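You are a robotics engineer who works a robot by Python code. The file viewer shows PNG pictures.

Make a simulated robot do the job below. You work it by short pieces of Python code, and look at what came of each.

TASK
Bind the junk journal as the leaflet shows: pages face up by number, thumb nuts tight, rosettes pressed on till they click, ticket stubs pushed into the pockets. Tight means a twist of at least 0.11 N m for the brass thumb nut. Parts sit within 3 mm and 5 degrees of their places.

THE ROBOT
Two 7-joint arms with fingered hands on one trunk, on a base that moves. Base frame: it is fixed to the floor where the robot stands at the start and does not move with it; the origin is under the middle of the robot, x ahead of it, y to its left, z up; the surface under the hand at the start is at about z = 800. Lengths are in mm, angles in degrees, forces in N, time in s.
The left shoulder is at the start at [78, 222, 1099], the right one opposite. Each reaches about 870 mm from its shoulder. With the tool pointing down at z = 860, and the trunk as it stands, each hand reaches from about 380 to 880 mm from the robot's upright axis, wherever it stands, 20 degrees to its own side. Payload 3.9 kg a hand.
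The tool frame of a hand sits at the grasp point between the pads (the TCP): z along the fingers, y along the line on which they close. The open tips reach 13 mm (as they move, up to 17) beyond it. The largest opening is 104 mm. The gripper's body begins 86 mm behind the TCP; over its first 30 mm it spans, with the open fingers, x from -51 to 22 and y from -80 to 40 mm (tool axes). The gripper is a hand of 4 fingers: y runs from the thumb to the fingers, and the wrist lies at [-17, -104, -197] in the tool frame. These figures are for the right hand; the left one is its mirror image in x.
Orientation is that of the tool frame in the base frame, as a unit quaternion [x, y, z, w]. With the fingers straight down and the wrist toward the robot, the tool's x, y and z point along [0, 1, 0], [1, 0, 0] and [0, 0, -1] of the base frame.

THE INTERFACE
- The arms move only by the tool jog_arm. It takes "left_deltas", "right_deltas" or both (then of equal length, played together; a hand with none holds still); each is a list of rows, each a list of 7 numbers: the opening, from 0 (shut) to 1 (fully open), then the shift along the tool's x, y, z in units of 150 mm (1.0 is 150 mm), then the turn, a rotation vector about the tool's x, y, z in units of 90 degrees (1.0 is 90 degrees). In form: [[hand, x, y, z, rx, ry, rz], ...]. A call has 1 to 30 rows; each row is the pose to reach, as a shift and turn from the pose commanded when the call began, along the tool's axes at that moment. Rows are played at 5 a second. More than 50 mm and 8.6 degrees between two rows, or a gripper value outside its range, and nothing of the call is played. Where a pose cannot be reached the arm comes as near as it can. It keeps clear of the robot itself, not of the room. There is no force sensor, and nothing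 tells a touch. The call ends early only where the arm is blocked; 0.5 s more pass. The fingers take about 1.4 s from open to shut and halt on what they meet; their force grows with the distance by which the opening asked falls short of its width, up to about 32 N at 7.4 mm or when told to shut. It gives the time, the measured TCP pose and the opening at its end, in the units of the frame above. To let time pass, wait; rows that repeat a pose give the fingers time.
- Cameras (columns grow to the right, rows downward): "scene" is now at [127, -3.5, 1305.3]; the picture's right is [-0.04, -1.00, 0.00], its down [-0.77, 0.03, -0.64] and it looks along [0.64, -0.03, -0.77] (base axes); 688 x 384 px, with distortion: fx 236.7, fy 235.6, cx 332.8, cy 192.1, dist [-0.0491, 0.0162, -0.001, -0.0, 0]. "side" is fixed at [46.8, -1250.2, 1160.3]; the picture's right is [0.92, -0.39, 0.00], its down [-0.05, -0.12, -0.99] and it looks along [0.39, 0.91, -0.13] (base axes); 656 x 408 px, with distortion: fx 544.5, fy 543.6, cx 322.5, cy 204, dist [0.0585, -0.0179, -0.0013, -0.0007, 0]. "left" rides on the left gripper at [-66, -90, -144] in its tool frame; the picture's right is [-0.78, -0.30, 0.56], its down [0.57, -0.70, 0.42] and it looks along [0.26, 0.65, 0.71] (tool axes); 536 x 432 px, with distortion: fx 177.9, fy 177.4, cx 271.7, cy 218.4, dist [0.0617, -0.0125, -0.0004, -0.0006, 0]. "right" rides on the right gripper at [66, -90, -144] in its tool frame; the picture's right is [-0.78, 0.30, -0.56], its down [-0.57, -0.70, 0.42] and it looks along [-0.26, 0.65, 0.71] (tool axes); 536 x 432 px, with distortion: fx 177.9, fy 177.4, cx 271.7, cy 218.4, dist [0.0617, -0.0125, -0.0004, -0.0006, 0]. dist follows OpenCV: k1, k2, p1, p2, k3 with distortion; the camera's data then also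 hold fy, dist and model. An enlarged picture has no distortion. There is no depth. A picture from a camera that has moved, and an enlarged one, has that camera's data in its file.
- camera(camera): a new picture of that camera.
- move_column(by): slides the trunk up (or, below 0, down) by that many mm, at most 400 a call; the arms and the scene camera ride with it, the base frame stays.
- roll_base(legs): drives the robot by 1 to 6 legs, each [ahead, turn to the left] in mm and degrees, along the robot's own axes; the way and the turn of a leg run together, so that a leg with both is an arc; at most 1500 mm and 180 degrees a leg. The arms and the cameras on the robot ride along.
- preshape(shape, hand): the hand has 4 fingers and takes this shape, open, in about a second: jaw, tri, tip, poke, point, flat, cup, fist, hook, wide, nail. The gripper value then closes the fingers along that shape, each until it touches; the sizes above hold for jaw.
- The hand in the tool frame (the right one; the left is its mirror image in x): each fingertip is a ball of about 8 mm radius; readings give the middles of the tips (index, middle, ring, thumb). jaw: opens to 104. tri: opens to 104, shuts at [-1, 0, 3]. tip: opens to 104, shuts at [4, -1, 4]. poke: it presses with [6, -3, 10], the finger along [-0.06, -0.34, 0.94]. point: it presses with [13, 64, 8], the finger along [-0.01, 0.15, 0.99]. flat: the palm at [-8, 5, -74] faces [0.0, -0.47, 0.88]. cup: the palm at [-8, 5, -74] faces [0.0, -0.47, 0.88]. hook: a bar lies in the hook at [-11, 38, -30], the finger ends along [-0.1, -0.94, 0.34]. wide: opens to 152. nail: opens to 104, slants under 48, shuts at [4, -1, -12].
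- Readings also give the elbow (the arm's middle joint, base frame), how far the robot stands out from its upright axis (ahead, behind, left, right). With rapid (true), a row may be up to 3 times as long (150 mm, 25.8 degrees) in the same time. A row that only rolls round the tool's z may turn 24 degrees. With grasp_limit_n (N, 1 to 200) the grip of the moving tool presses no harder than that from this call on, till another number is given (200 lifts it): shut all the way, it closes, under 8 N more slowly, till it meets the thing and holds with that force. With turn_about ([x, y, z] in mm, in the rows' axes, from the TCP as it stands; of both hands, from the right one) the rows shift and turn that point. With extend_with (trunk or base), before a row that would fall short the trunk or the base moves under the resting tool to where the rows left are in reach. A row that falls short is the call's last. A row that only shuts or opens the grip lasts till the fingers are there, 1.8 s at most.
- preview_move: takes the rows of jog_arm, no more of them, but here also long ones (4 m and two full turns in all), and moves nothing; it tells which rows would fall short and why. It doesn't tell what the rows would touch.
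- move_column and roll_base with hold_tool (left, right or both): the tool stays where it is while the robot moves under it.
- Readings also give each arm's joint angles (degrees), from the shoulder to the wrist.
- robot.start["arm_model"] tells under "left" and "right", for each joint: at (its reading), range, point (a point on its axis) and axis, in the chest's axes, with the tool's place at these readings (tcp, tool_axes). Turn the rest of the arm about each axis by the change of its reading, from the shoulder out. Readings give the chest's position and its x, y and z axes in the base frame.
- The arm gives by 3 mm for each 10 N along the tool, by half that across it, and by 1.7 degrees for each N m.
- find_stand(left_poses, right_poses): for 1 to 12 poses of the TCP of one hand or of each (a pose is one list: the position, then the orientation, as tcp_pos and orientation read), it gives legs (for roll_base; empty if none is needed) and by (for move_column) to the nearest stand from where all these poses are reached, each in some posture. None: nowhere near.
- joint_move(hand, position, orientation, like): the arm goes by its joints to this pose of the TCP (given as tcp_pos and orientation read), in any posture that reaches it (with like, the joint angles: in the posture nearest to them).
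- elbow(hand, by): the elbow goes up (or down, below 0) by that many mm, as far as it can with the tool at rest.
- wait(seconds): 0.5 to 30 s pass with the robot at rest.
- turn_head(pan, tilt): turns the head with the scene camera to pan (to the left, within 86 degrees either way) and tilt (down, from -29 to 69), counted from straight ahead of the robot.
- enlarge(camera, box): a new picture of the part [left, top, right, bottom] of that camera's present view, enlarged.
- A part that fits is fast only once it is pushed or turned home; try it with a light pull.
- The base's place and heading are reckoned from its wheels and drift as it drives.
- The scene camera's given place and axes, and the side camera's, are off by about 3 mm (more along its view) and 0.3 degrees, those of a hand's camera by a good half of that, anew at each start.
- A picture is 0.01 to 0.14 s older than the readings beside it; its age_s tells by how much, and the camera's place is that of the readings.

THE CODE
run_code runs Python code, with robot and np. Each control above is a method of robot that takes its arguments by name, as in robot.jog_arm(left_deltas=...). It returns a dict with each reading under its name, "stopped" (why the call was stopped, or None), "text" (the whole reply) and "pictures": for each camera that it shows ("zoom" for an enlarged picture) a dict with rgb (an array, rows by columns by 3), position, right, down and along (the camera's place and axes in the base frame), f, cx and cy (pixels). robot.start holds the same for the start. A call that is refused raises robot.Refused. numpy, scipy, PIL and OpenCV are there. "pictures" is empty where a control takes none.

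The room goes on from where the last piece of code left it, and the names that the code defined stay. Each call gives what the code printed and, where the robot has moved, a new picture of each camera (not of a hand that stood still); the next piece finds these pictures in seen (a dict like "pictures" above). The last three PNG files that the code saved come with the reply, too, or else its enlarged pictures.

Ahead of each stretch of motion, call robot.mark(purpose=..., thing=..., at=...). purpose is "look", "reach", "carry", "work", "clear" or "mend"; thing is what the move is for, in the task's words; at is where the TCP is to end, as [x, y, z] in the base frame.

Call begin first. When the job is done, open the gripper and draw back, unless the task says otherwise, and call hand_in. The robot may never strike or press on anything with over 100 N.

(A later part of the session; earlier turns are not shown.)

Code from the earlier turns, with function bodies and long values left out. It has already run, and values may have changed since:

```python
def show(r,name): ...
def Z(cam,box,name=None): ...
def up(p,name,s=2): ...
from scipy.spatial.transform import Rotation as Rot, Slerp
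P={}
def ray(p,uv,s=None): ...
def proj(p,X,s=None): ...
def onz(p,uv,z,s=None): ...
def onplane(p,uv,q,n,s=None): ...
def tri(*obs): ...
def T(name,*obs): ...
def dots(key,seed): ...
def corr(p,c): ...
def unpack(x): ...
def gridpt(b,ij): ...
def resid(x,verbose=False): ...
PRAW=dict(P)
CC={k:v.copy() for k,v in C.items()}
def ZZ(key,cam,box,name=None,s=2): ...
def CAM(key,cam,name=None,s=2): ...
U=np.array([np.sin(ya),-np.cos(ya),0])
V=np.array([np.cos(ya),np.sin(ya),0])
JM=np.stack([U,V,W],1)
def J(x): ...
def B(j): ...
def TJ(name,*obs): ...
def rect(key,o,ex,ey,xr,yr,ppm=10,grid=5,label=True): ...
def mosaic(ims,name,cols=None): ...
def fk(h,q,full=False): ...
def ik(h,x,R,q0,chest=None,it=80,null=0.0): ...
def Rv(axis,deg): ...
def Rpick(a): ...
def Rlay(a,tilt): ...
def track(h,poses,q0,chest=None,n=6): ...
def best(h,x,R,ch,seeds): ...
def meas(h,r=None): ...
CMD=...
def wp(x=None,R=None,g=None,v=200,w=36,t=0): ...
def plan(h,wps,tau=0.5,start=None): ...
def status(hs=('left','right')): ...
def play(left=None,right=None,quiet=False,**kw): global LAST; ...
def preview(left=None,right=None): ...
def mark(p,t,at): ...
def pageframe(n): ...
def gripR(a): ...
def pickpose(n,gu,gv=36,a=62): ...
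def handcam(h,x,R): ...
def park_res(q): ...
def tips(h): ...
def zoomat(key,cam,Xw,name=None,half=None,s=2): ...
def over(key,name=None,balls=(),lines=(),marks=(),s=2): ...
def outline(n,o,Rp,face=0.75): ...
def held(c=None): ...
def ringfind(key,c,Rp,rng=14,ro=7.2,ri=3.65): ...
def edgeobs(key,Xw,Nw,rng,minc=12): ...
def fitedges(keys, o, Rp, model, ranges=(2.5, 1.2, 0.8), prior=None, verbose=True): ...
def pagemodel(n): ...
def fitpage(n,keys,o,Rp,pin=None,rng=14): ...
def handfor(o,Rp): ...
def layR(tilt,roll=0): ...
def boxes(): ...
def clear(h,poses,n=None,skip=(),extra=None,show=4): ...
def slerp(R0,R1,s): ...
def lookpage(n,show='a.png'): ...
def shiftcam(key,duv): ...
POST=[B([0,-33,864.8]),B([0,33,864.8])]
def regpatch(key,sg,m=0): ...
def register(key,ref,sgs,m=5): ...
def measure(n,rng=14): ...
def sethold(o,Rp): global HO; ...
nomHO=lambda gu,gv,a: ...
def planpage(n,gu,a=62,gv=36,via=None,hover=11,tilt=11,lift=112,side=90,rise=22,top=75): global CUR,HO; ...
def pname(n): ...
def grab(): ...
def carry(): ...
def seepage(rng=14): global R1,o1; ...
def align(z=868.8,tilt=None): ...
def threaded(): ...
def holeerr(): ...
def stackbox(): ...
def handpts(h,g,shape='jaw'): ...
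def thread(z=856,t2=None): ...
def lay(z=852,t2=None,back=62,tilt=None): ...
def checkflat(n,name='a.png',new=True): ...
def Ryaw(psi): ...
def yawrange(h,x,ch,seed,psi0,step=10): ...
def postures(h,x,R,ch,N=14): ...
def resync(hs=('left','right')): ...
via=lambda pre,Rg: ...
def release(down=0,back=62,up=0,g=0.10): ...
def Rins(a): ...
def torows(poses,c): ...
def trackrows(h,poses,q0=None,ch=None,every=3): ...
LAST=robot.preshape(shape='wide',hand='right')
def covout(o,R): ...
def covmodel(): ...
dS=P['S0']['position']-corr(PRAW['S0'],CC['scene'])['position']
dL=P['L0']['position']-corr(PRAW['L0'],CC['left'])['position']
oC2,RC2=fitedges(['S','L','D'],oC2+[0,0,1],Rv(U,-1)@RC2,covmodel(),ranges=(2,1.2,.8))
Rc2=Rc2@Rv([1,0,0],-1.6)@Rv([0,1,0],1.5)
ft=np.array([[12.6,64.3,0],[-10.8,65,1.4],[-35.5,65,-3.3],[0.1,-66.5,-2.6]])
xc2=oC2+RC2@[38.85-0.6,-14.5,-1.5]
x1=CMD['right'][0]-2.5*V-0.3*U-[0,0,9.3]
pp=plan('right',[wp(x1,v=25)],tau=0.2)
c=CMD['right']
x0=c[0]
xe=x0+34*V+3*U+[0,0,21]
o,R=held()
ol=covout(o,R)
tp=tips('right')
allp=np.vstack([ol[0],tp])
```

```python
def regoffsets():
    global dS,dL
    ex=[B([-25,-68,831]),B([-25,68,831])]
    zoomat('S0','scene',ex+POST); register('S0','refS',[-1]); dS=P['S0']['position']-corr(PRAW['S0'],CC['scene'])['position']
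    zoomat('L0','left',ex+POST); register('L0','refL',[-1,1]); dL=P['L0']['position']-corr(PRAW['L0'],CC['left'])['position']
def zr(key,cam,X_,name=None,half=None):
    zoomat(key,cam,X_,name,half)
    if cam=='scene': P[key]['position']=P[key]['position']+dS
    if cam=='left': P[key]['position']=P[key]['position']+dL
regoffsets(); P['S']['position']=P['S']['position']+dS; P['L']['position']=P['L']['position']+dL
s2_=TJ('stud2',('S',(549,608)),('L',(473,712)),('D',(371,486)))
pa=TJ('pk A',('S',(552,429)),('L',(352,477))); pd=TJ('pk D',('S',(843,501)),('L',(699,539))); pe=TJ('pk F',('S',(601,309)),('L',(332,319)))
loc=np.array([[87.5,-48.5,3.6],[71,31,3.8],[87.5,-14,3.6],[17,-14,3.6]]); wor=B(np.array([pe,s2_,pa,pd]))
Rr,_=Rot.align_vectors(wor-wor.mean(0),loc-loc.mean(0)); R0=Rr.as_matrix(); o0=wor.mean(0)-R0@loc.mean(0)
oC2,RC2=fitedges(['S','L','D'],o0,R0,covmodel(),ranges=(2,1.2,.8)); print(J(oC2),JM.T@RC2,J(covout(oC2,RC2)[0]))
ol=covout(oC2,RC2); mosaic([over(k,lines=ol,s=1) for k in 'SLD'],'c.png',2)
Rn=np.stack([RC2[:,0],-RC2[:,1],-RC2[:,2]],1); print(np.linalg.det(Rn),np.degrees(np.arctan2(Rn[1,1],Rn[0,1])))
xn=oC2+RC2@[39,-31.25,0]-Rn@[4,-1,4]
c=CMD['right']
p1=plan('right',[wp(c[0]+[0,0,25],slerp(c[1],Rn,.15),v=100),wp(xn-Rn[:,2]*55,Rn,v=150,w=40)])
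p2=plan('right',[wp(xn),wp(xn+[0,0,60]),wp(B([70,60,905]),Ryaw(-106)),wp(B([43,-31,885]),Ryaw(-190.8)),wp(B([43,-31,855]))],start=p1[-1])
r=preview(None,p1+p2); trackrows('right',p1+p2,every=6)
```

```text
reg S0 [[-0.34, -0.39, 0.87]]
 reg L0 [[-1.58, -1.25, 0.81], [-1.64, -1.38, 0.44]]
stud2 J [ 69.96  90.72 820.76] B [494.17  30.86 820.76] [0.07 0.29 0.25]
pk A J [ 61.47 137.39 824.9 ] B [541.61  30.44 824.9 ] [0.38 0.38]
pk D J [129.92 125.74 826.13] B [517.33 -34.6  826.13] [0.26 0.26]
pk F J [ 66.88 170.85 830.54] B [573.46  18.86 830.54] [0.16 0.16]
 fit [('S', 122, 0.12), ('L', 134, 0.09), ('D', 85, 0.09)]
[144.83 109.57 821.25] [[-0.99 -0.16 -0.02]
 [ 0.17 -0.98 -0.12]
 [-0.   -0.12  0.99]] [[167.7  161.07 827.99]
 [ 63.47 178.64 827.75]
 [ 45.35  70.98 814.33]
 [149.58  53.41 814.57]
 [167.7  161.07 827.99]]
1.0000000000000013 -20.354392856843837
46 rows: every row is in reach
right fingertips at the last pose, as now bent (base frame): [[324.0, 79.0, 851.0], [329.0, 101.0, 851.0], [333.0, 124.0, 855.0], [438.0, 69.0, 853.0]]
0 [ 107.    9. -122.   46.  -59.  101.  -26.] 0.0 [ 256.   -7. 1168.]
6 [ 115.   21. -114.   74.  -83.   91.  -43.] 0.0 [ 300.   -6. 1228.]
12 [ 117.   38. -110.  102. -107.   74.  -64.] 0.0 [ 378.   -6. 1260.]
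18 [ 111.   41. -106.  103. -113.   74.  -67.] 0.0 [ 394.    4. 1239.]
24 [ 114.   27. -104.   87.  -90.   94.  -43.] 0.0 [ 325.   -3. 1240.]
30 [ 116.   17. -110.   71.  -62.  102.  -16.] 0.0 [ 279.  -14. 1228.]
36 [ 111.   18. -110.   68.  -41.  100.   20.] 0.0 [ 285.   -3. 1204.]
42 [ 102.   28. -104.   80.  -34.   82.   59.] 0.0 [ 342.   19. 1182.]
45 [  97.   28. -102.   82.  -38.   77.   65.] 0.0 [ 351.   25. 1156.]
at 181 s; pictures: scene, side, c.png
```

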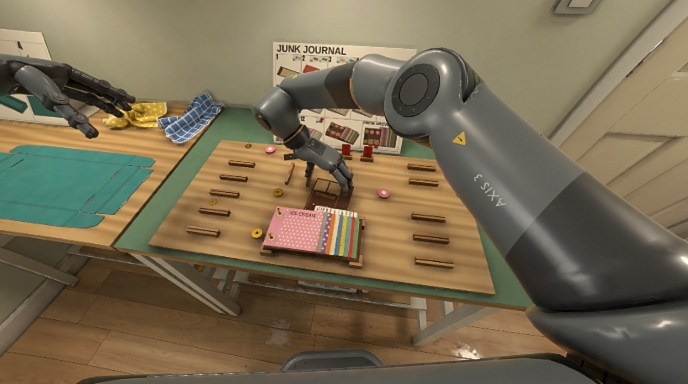

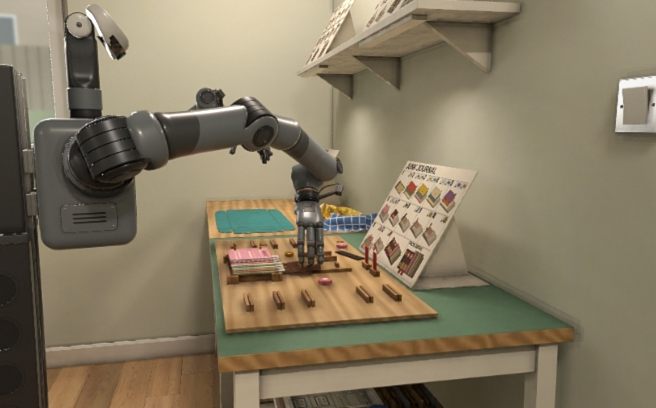

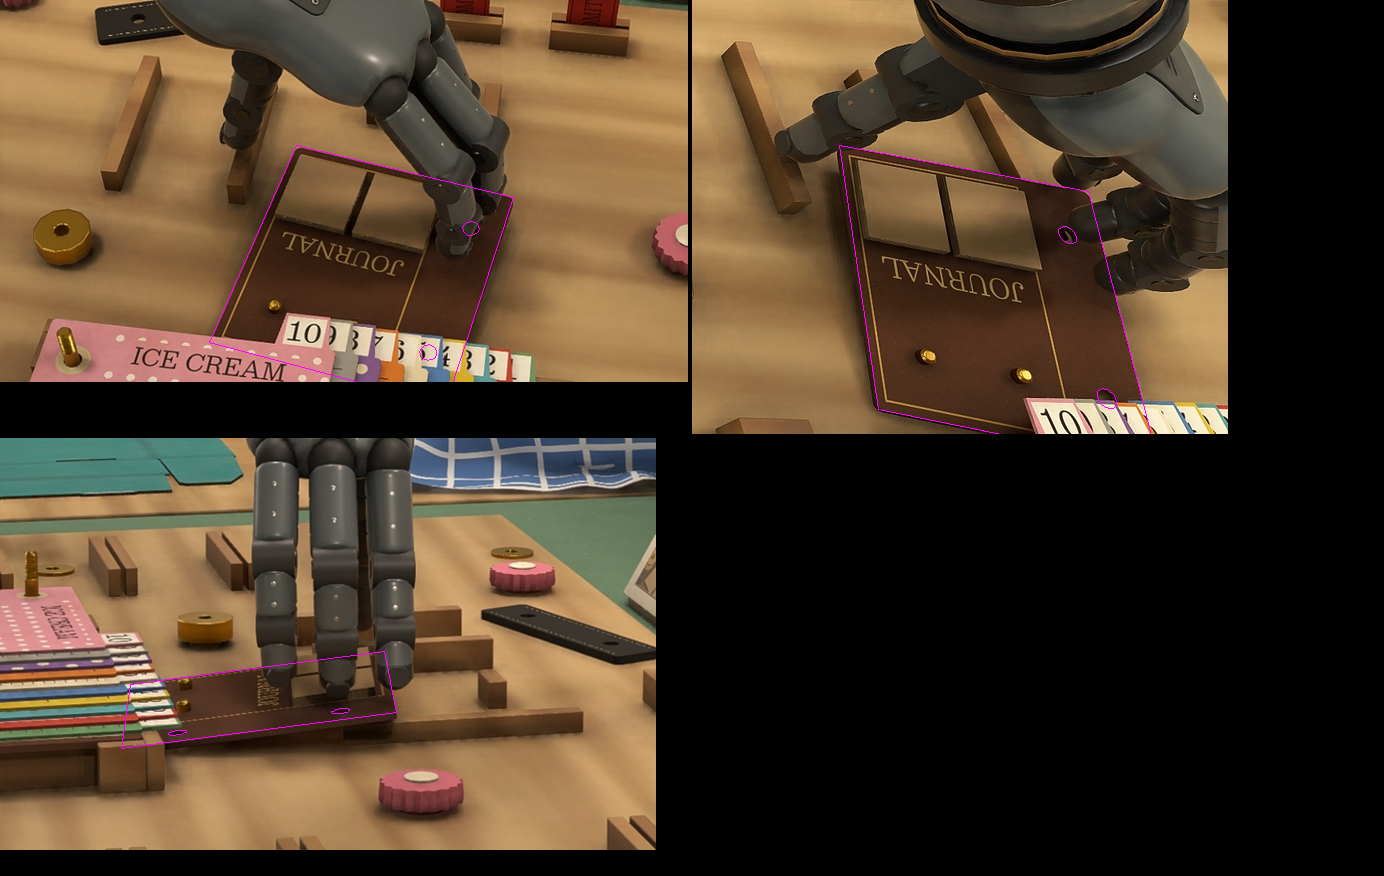

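```python
cn=[oC2+RC2@[91.7,55,0],oC2+RC2@[91.7,0,0]]
zr('L','left',cn,'a.png'); zr('Rr','right',cn+[oC2+RC2@[-14,55,0]],'b.png'); zr('D','side',[oC2+RC2@[-14,0,0]],'c.png')
```

```text
at 181 s; pictures: a.png, b.png, c.png
```

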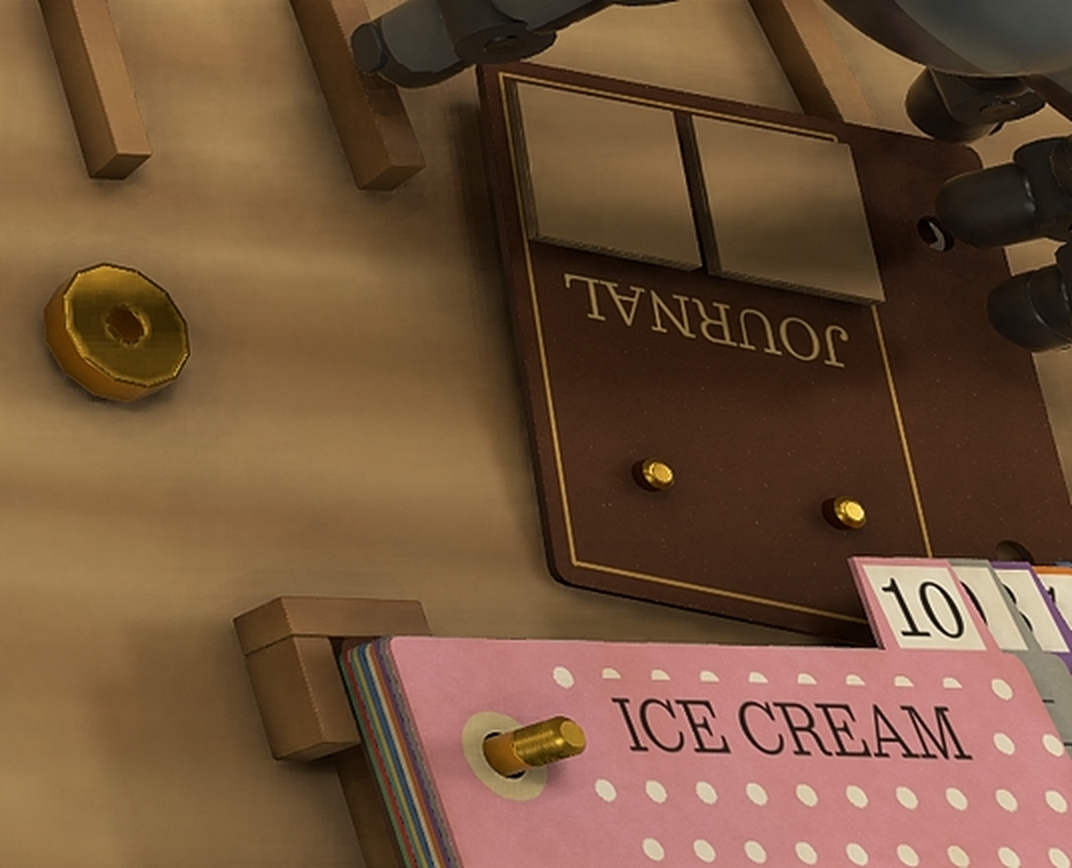

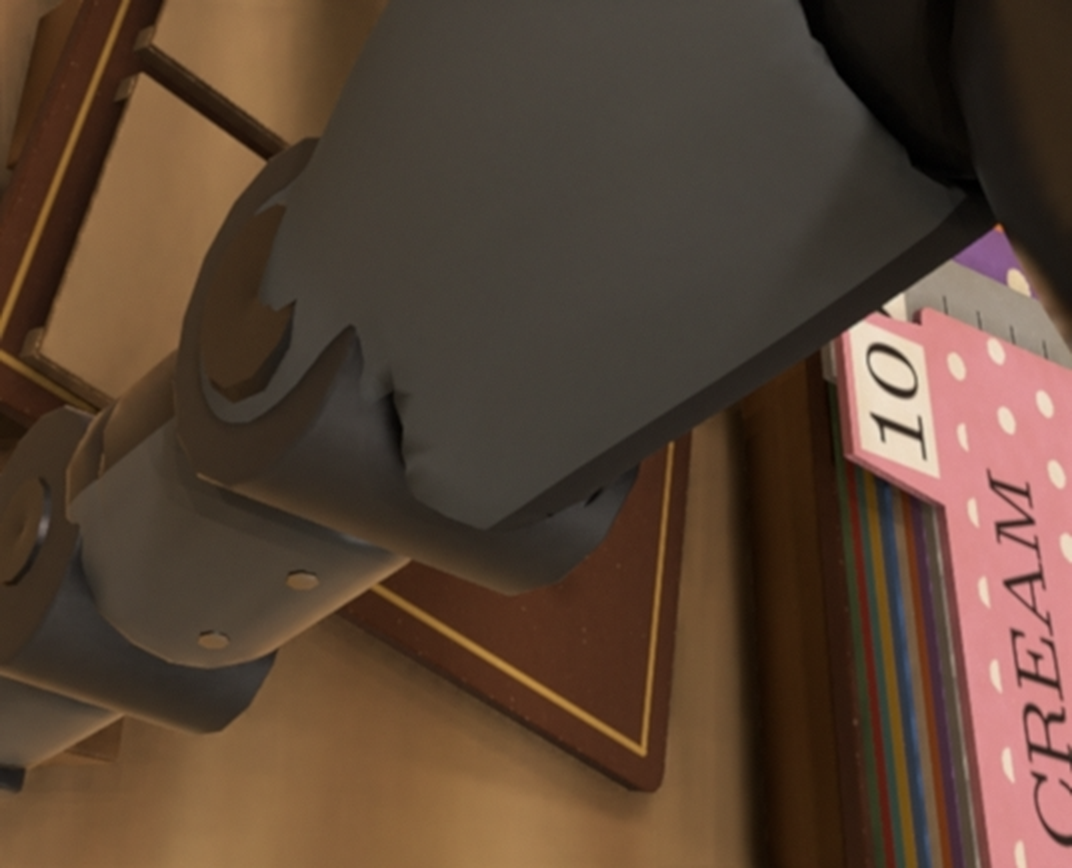

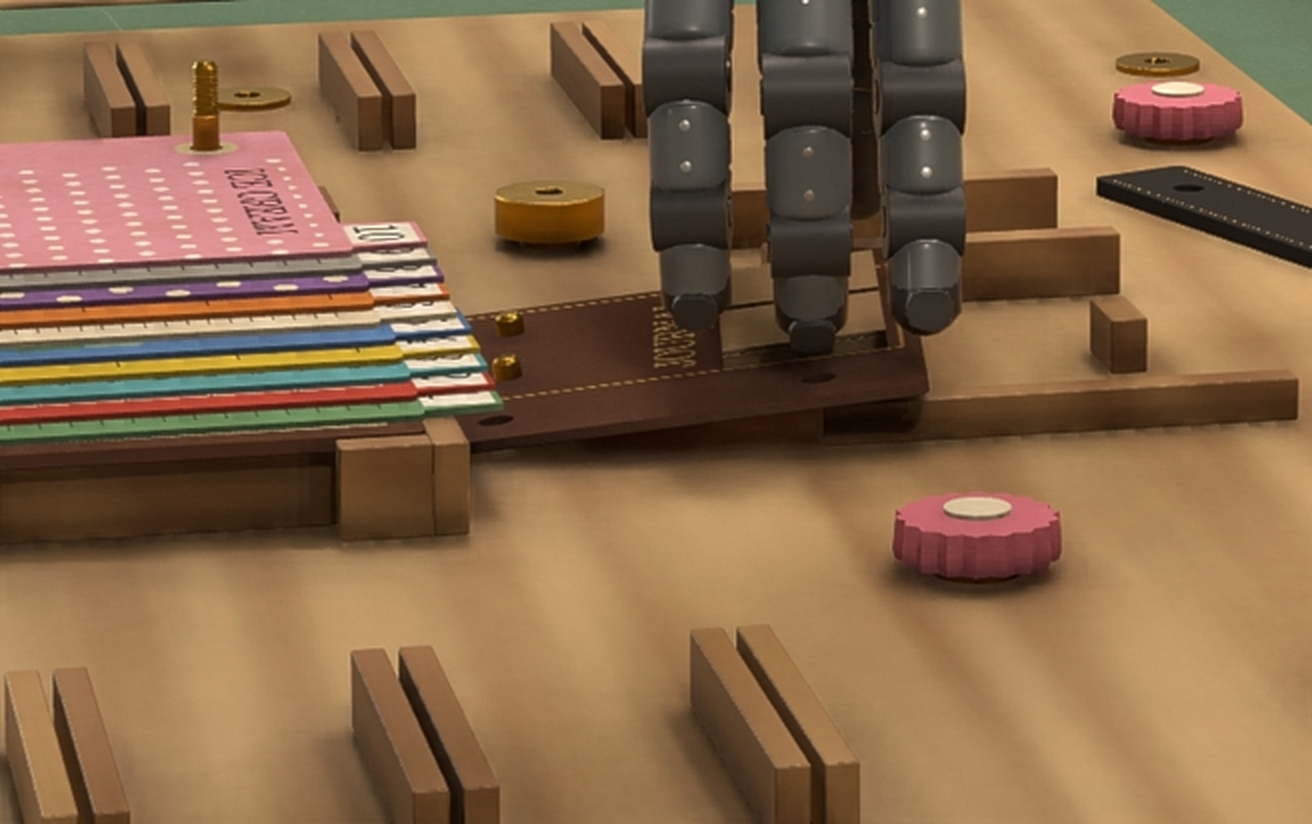

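```python
mark('mend','front cover',p1[-1][0]); play(None,p1,grasp_limit_n=200)
LAST=robot.preshape(shape='nail',hand='right'); CMD['right'][2]=1.0; print(LAST['right_fingertips'],LAST['right_finger_gap'])
play(None,plan('right',[wp(xn-Rn[:,2]*25,Rn,42/104,v=60)],tau=0.3)); print(LAST['right_fingertips'])
tp=tips('right'); print((tp-oC2)@RC2); allp=np.vstack([tp,oC2+RC2@[39,-31,0]])
for k,cam,nm in (('Rr','right','a.png'),('L','left','b.png'),('D','side','c.png')):
    zr(k,cam,allp); over(k,nm,lines=ol,balls=[(t,8) for t in tp])
```

```text
right J [114.16 141.63 882.1 ] err [-0.15  1.75 -1.56] rot [ 0.02  0.15 -0.02] gap 93.9 q [ 129.   34. -123.  103. -100.   59.  -63.]
t 184.8 chest [0.8, 0.2, 1098.5] stopped None
[[12.3, 54.6, 4.0], [-10.9, -3.1, -40.1], [-30.4, -6.2, -50.6], [0.5, -58.1, 0.9]] 94.0
right J [115.12 144.05 853.6 ] err [ 0.14  0.58 -0.28] rot [-0.06  0.08 -0.12] gap 39.4 q [ 127.   30. -125.  102. -103.   57.  -60.]
t 187.4 chest [-1.3, 0.2, 1097.5] stopped None
[[10.2, 26.4, -10.4], [-10.8, -3.1, -47.4], [-29.3, -7.3, -54.9], [-0.3, -27.7, -12.0]]
[[ 45.09 -59.24  39.02]
 [ 24.12 -29.74  76.04]
 [  5.63 -25.51  83.53]
 [ 34.71  -5.12  40.68]]
at 187 s; pictures: scene, right, side, a.png, b.png, c.png
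```

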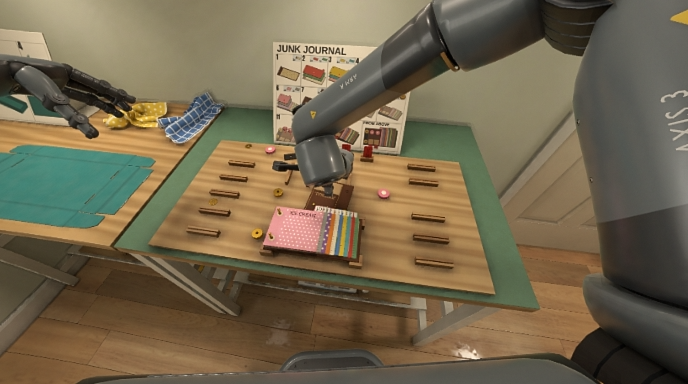

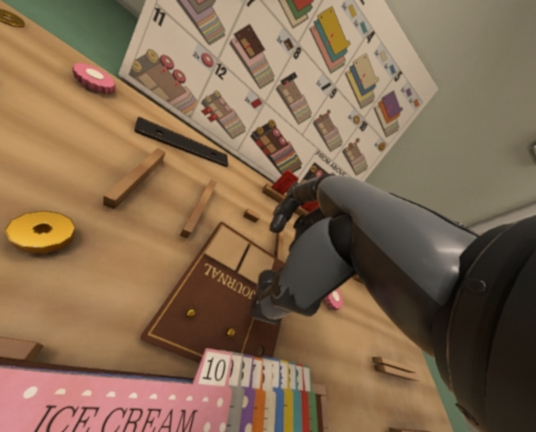

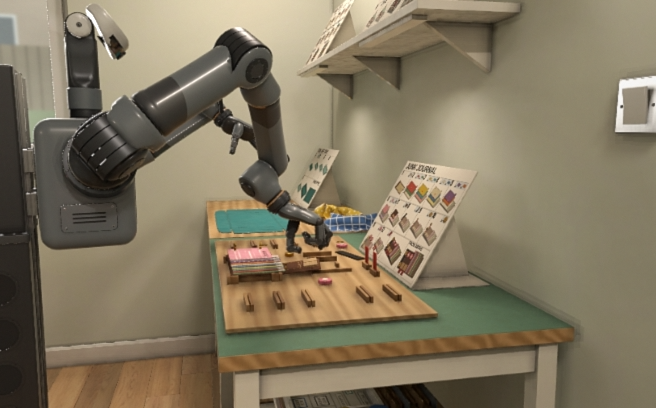

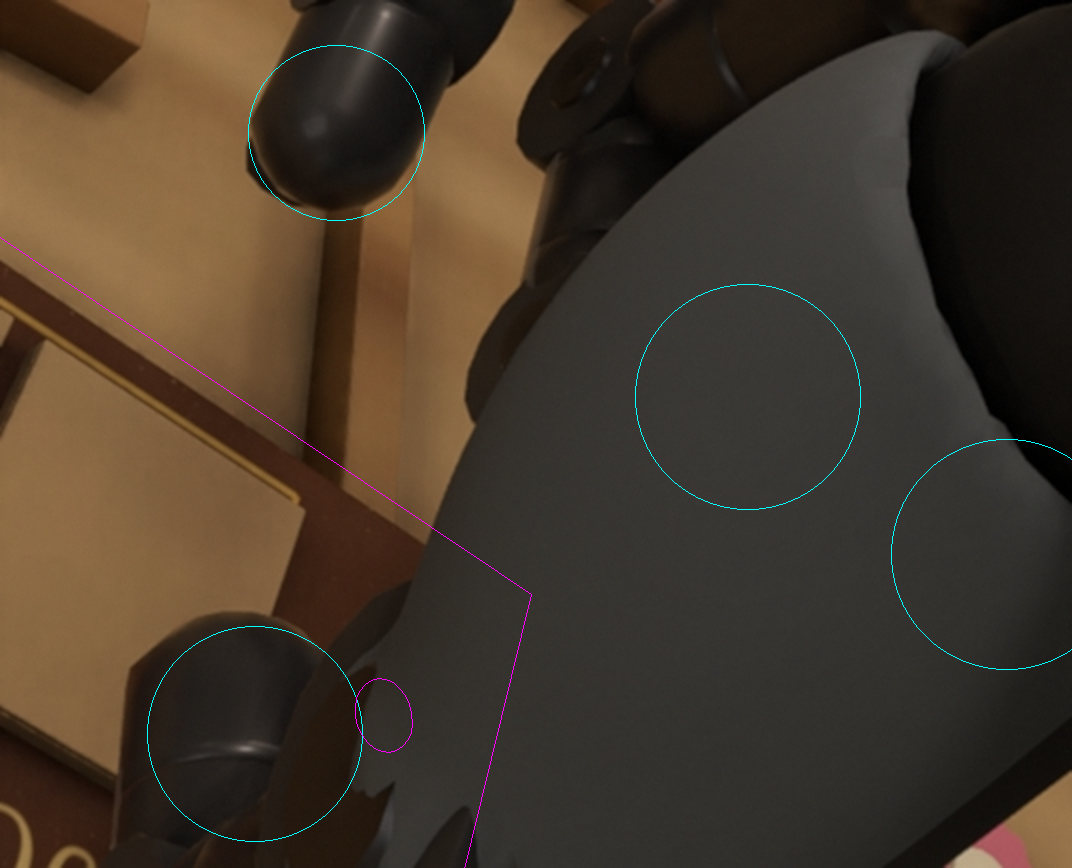

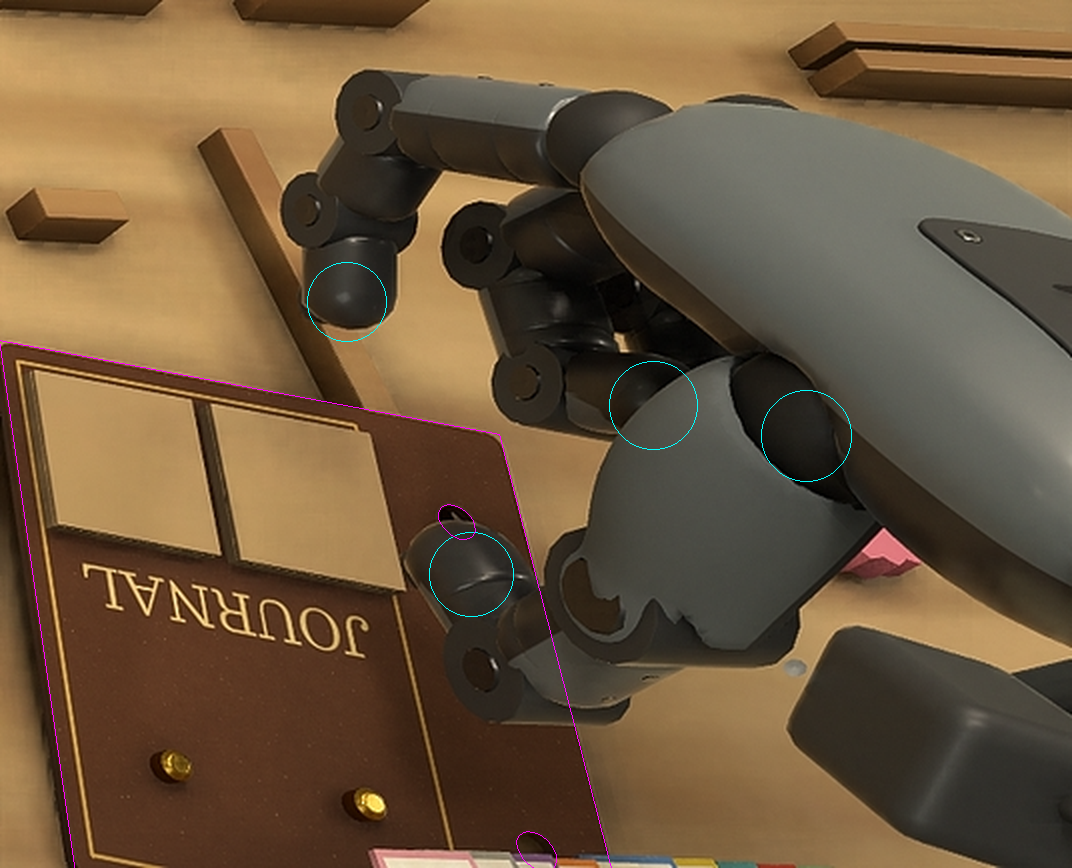

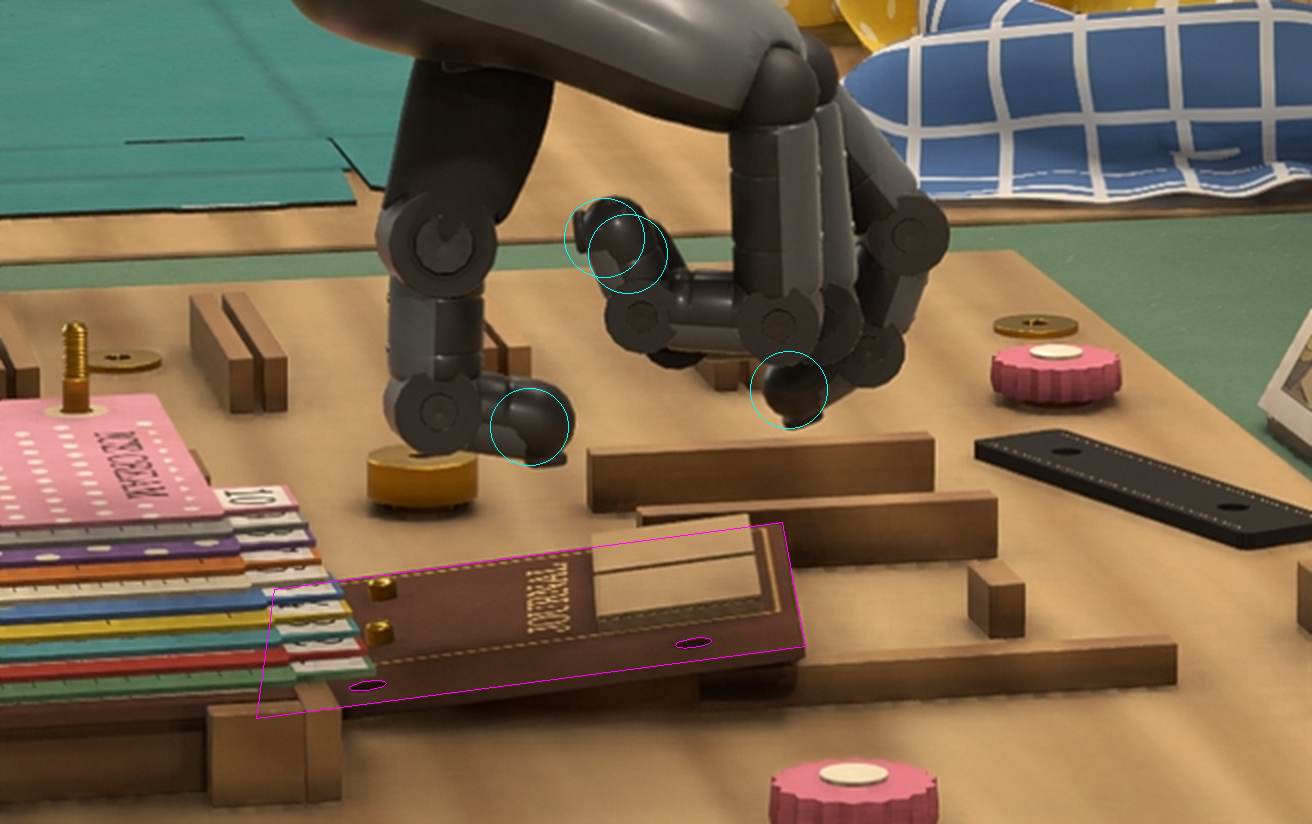

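```python
def pinchR(dt,dw,xw):
    # rotation that takes the tool's pinch line dt to dw, with the tool's x as near xw as can be
    def fr(d,x):
        d=np.asarray(d,float)/np.linalg.norm(d); x=np.asarray(x,float); x=x-d*(x@d); x/=np.linalg.norm(x); return np.stack([x,d,np.cross(x,d)],1)
    return fr(dw,xw)@fr(dt,[1,0,0]).T
ti=np.array([10.1,25.8,-10.5]); tt=np.array([-0.3,-27.1,-12.])
wt=oC2+RC2@[40,-6.7,7.6]; wi=oC2+RC2@[40,-61.5,-1.0]
Rn=pinchR(ti-tt,wi-wt,RC2[:,0]); xn=(wt+wi)/2-Rn@(ti+tt)/2; print(J(xn),JM.T@Rn,np.degrees(np.arctan2(Rn[1,1],Rn[0,1])))
mark('mend','front cover',xn)
play(None,plan('right',[wp(xn+RC2[:,2]*20,Rn,47/104,v=50,w=20),wp(xn+RC2[:,2]*5,v=40)],tau=0.3)); print(LAST['right_fingertips'])
tp=tips('right'); print((tp-oC2)@RC2); allp=np.vstack([tp,oC2+RC2@[39,-31,0]])
for k,cam,nm in (('Rr','right','a.png'),('L','left','b.png'),('D','side','c.png')):
    zr(k,cam,allp); over(k,nm,lines=ol,balls=[(t,8) for t in tp[[0,3]]])
```

```text
[115.82 148.   817.38] [[-0.94  0.35  0.01]
 [ 0.35  0.94 -0.01]
 [-0.01 -0.   -1.  ]] -31.484516354018936
right J [115.55 148.72 822.6 ] err [-0.15  1.32  0.26] rot [ 0.2   0.07 -0.21] gap 46.4 q [ 120.   28. -124.   93.  -94.   60.  -61.]
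t 189.1 chest [-1.1, 0.2, 1097.5] stopped None
[[10.1, 29.9, -12.4], [-10.4, -2.2, -45.7], [-30.6, -6.8, -53.6], [0.0, -32.0, -12.8]]
[[ 39.45 -66.26   5.71]
 [ 25.77 -35.18  43.21]
 [  6.9  -27.76  52.17]
 [ 41.7   -4.12  13.89]]
at 189 s; pictures: scene, right, side, a.png, b.png, c.png
```

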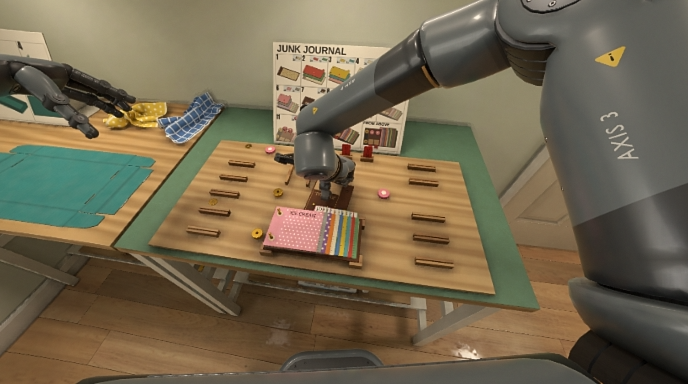

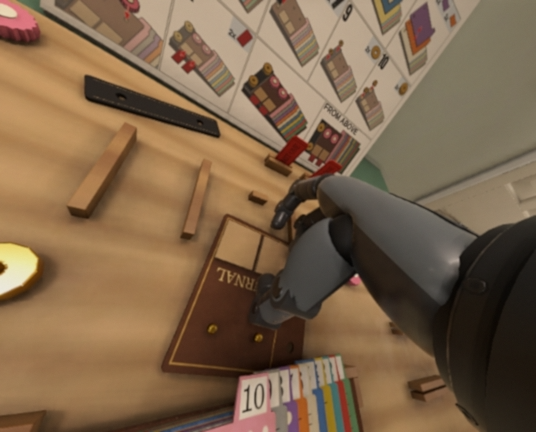

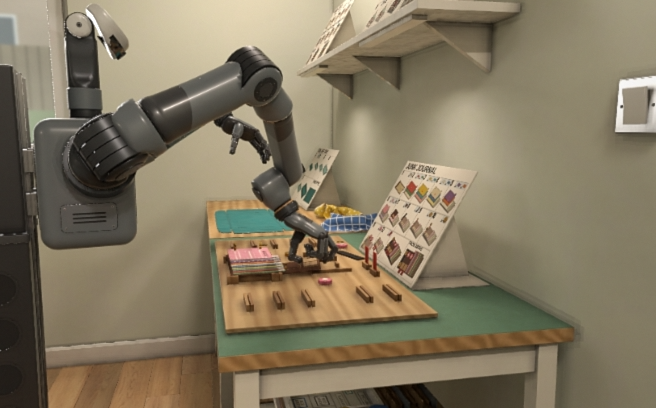

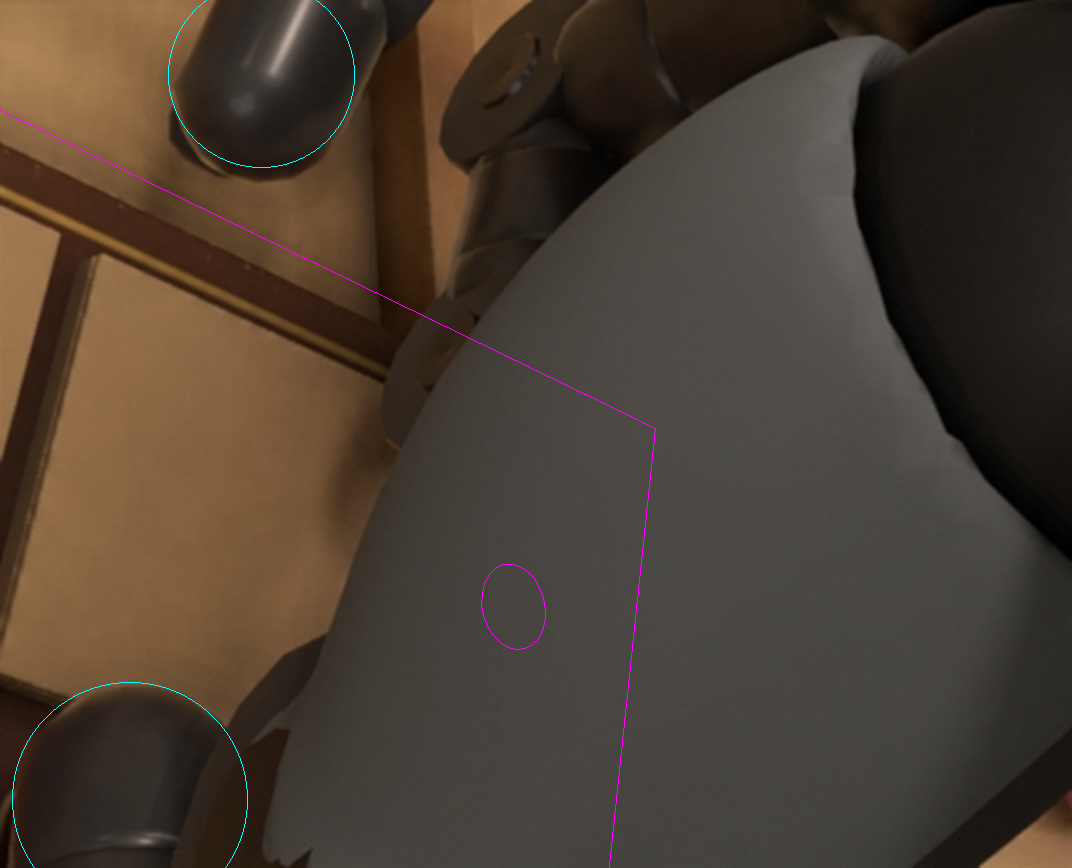

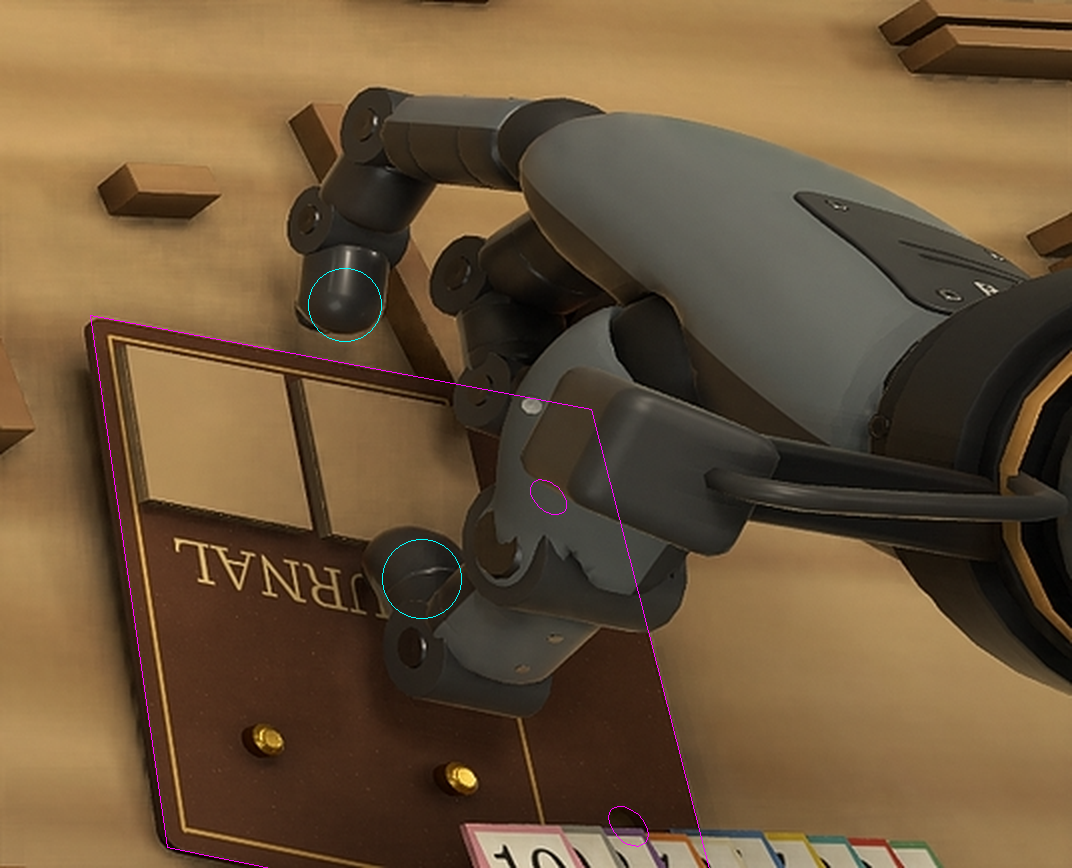

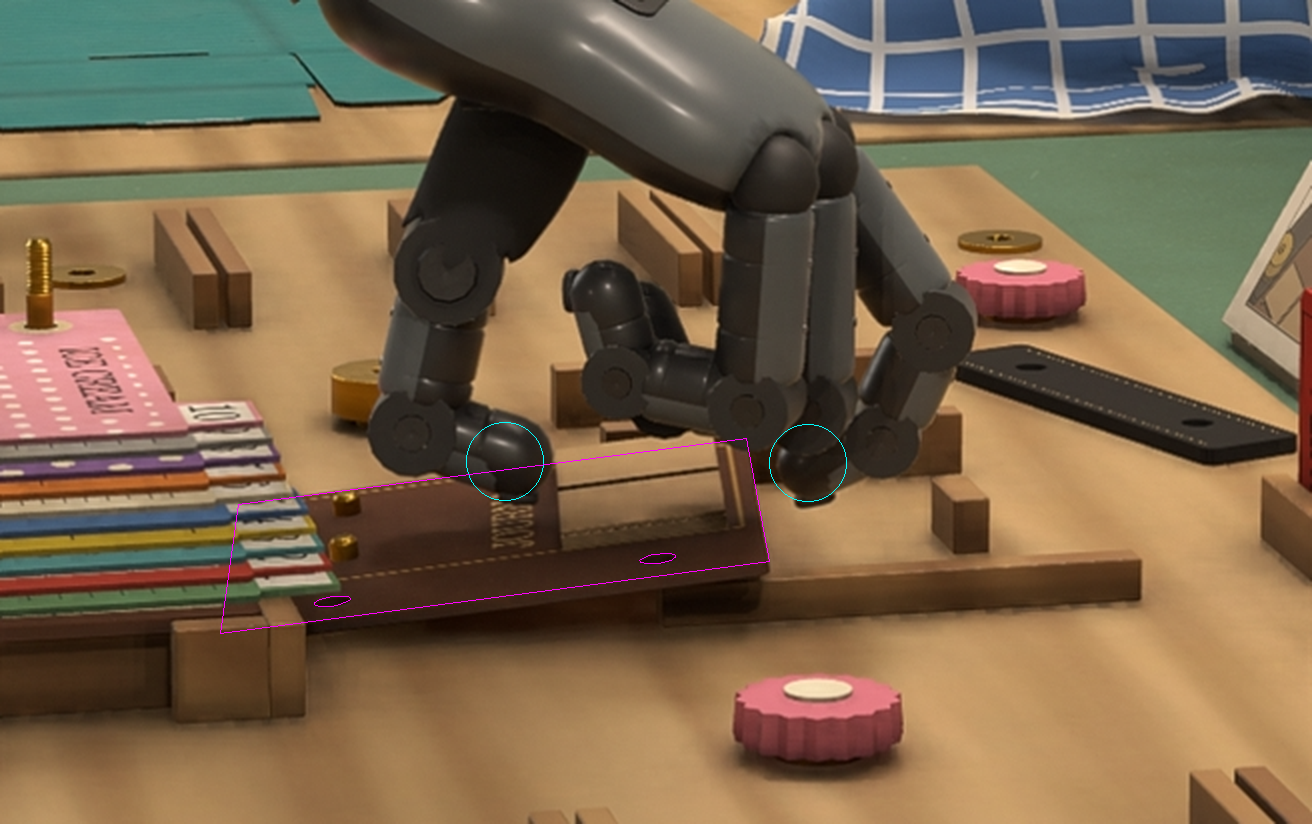

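```python
x1=CMD['right'][0]-RC2[:,2]*6.2+RC2[:,1]*0.8
mark('mend','front cover',x1)
play(None,plan('right',[wp(x1,v=20)],tau=0.2)+[(x1,Rn,0.0)],grasp_limit_n=12); print(LAST['right_fingertips'])
tp=tips('right'); print((tp-oC2)@RC2); allp=np.vstack([tp,oC2+RC2@[39,-31,0]])
for k,cam,nm in (('Rr','right','a.png'),('D','side','c.png')):
    zr(k,cam,allp); over(k,nm,lines=ol)
```

```text
right J [114.25 148.06 817.2 ] err [-1.46  0.7   1.11] rot [ 0.13  0.16 -0.11] gap 39.5 q [ 119.   28. -124.   93.  -94.   60.  -61.]
t 190.7 chest [-1.6, 0.3, 1097.5] stopped None
[[10.3, 25.6, -12.0], [-10.4, -2.2, -45.7], [-30.6, -6.8, -53.6], [0.3, -27.5, -13.7]]
[[ 41.71 -60.55   0.54]
 [ 26.89 -33.75  37.94]
 [  7.99 -26.37  46.88]
 [ 42.24  -7.17   9.02]]
at 191 s; pictures: scene, right, side, a.png, c.png
```

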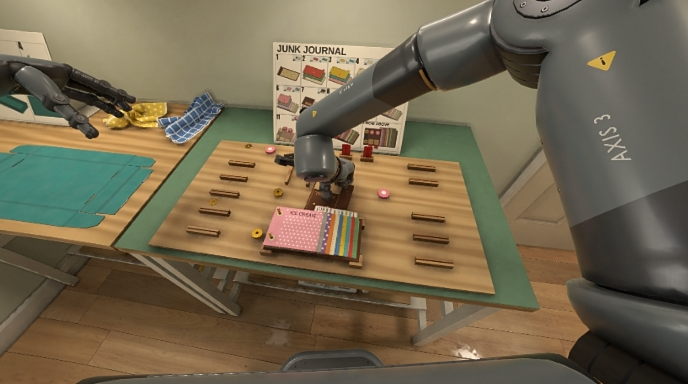

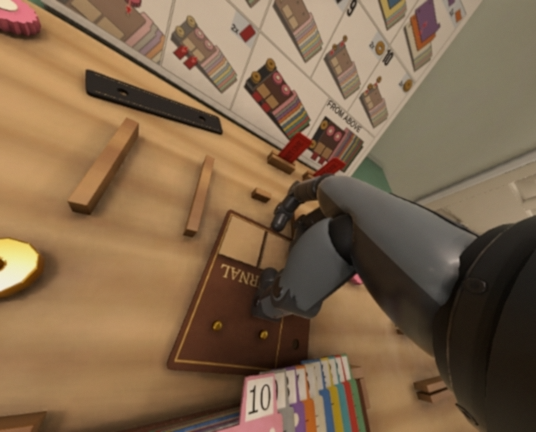

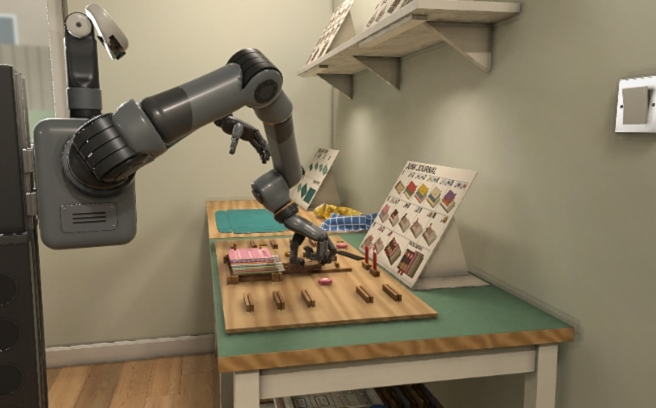

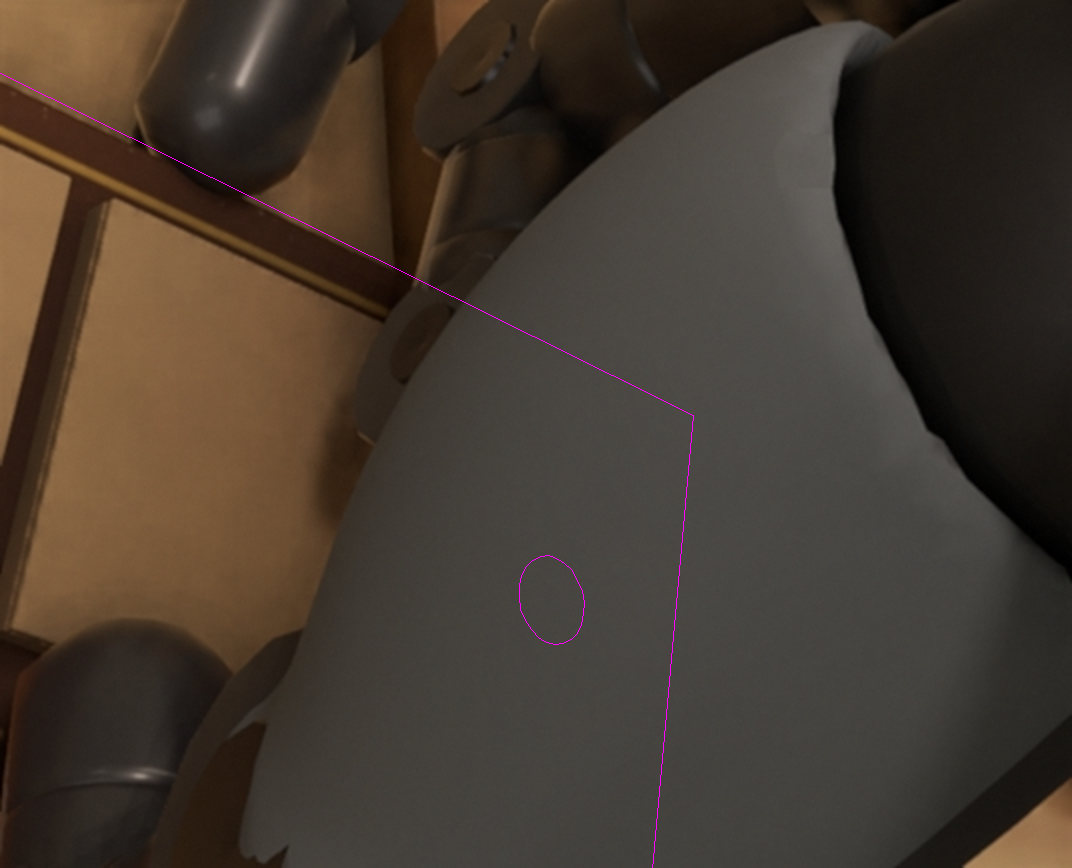

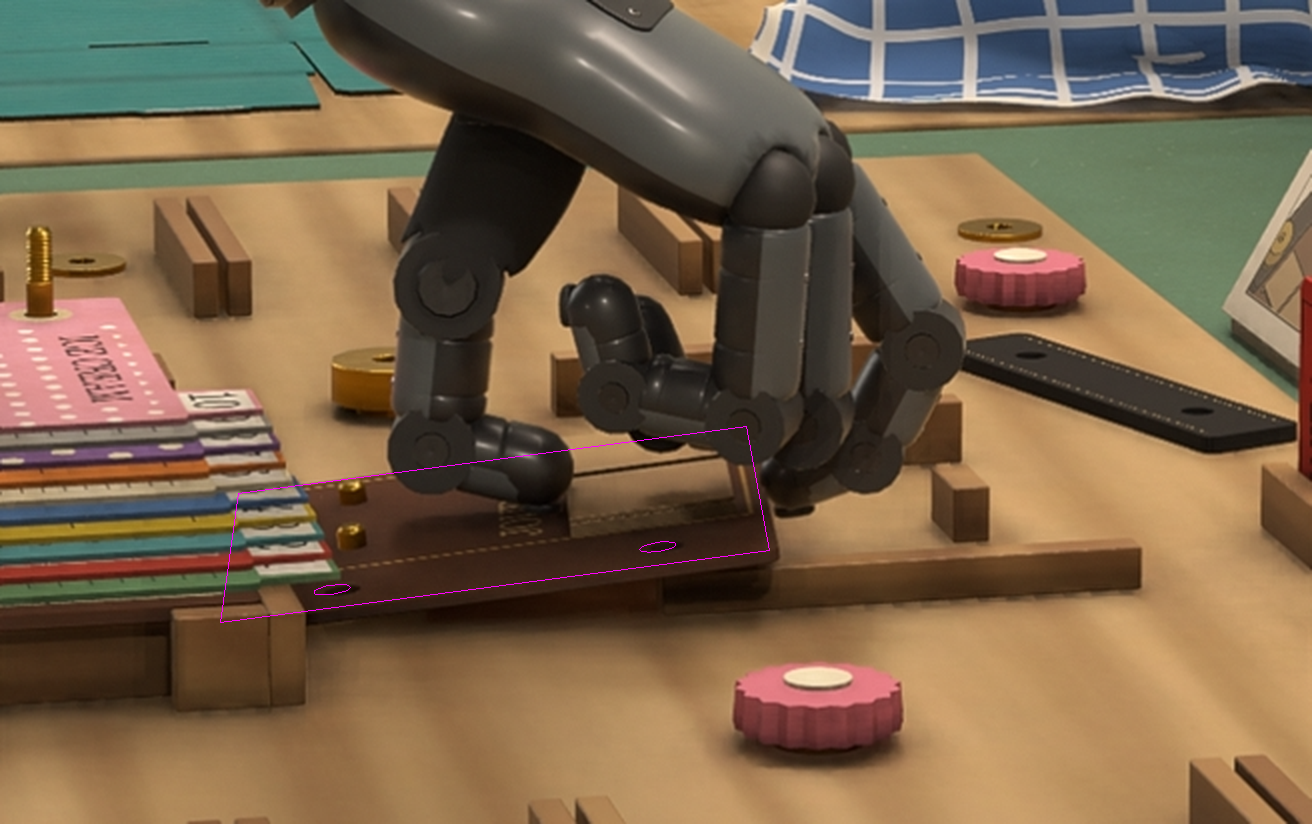

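```python
c=CMD['right']; HO=(c[1].T@(oC2+1.8*V-c[0]-[0,0,1]),c[1].T@RC2)
x0=c[0]; xe=x0+22*V+2*U+[0,0,11]
mark('carry','front cover',xe)
play(None,plan('right',[wp(x0+5*V+[0,0,4],v=20),wp(xe,v=35)],tau=0.3)); print(LAST['right_fingertips'])
o,R=held(); ol=covout(o,R); tp=tips('right'); allp=np.vstack([ol[0],tp])
for k,cam,nm in (('Rr','right','a.png'),('L','left','b.png'),('D','side','c.png')):
    zr(k,cam,allp); over(k,nm,lines=ol)
```

```text
right J [117.81 171.04 826.2 ] err [ 0.1   1.68 -0.89] rot [ 0.2   0.07 -0.11] gap 32.3 q [ 118.   29. -124.   90.  -93.   60.  -65.]
t 192.4 chest [-1.2, 0.3, 1097.5] stopped None
[[8.9, 23.4, -10.4], [-11.1, -2.7, -53.9], [-30.2, -5.1, -62.2], [-2.0, -26.0, -13.1]]
at 192 s; pictures: scene, right, side, a.png, b.png, c.png
```

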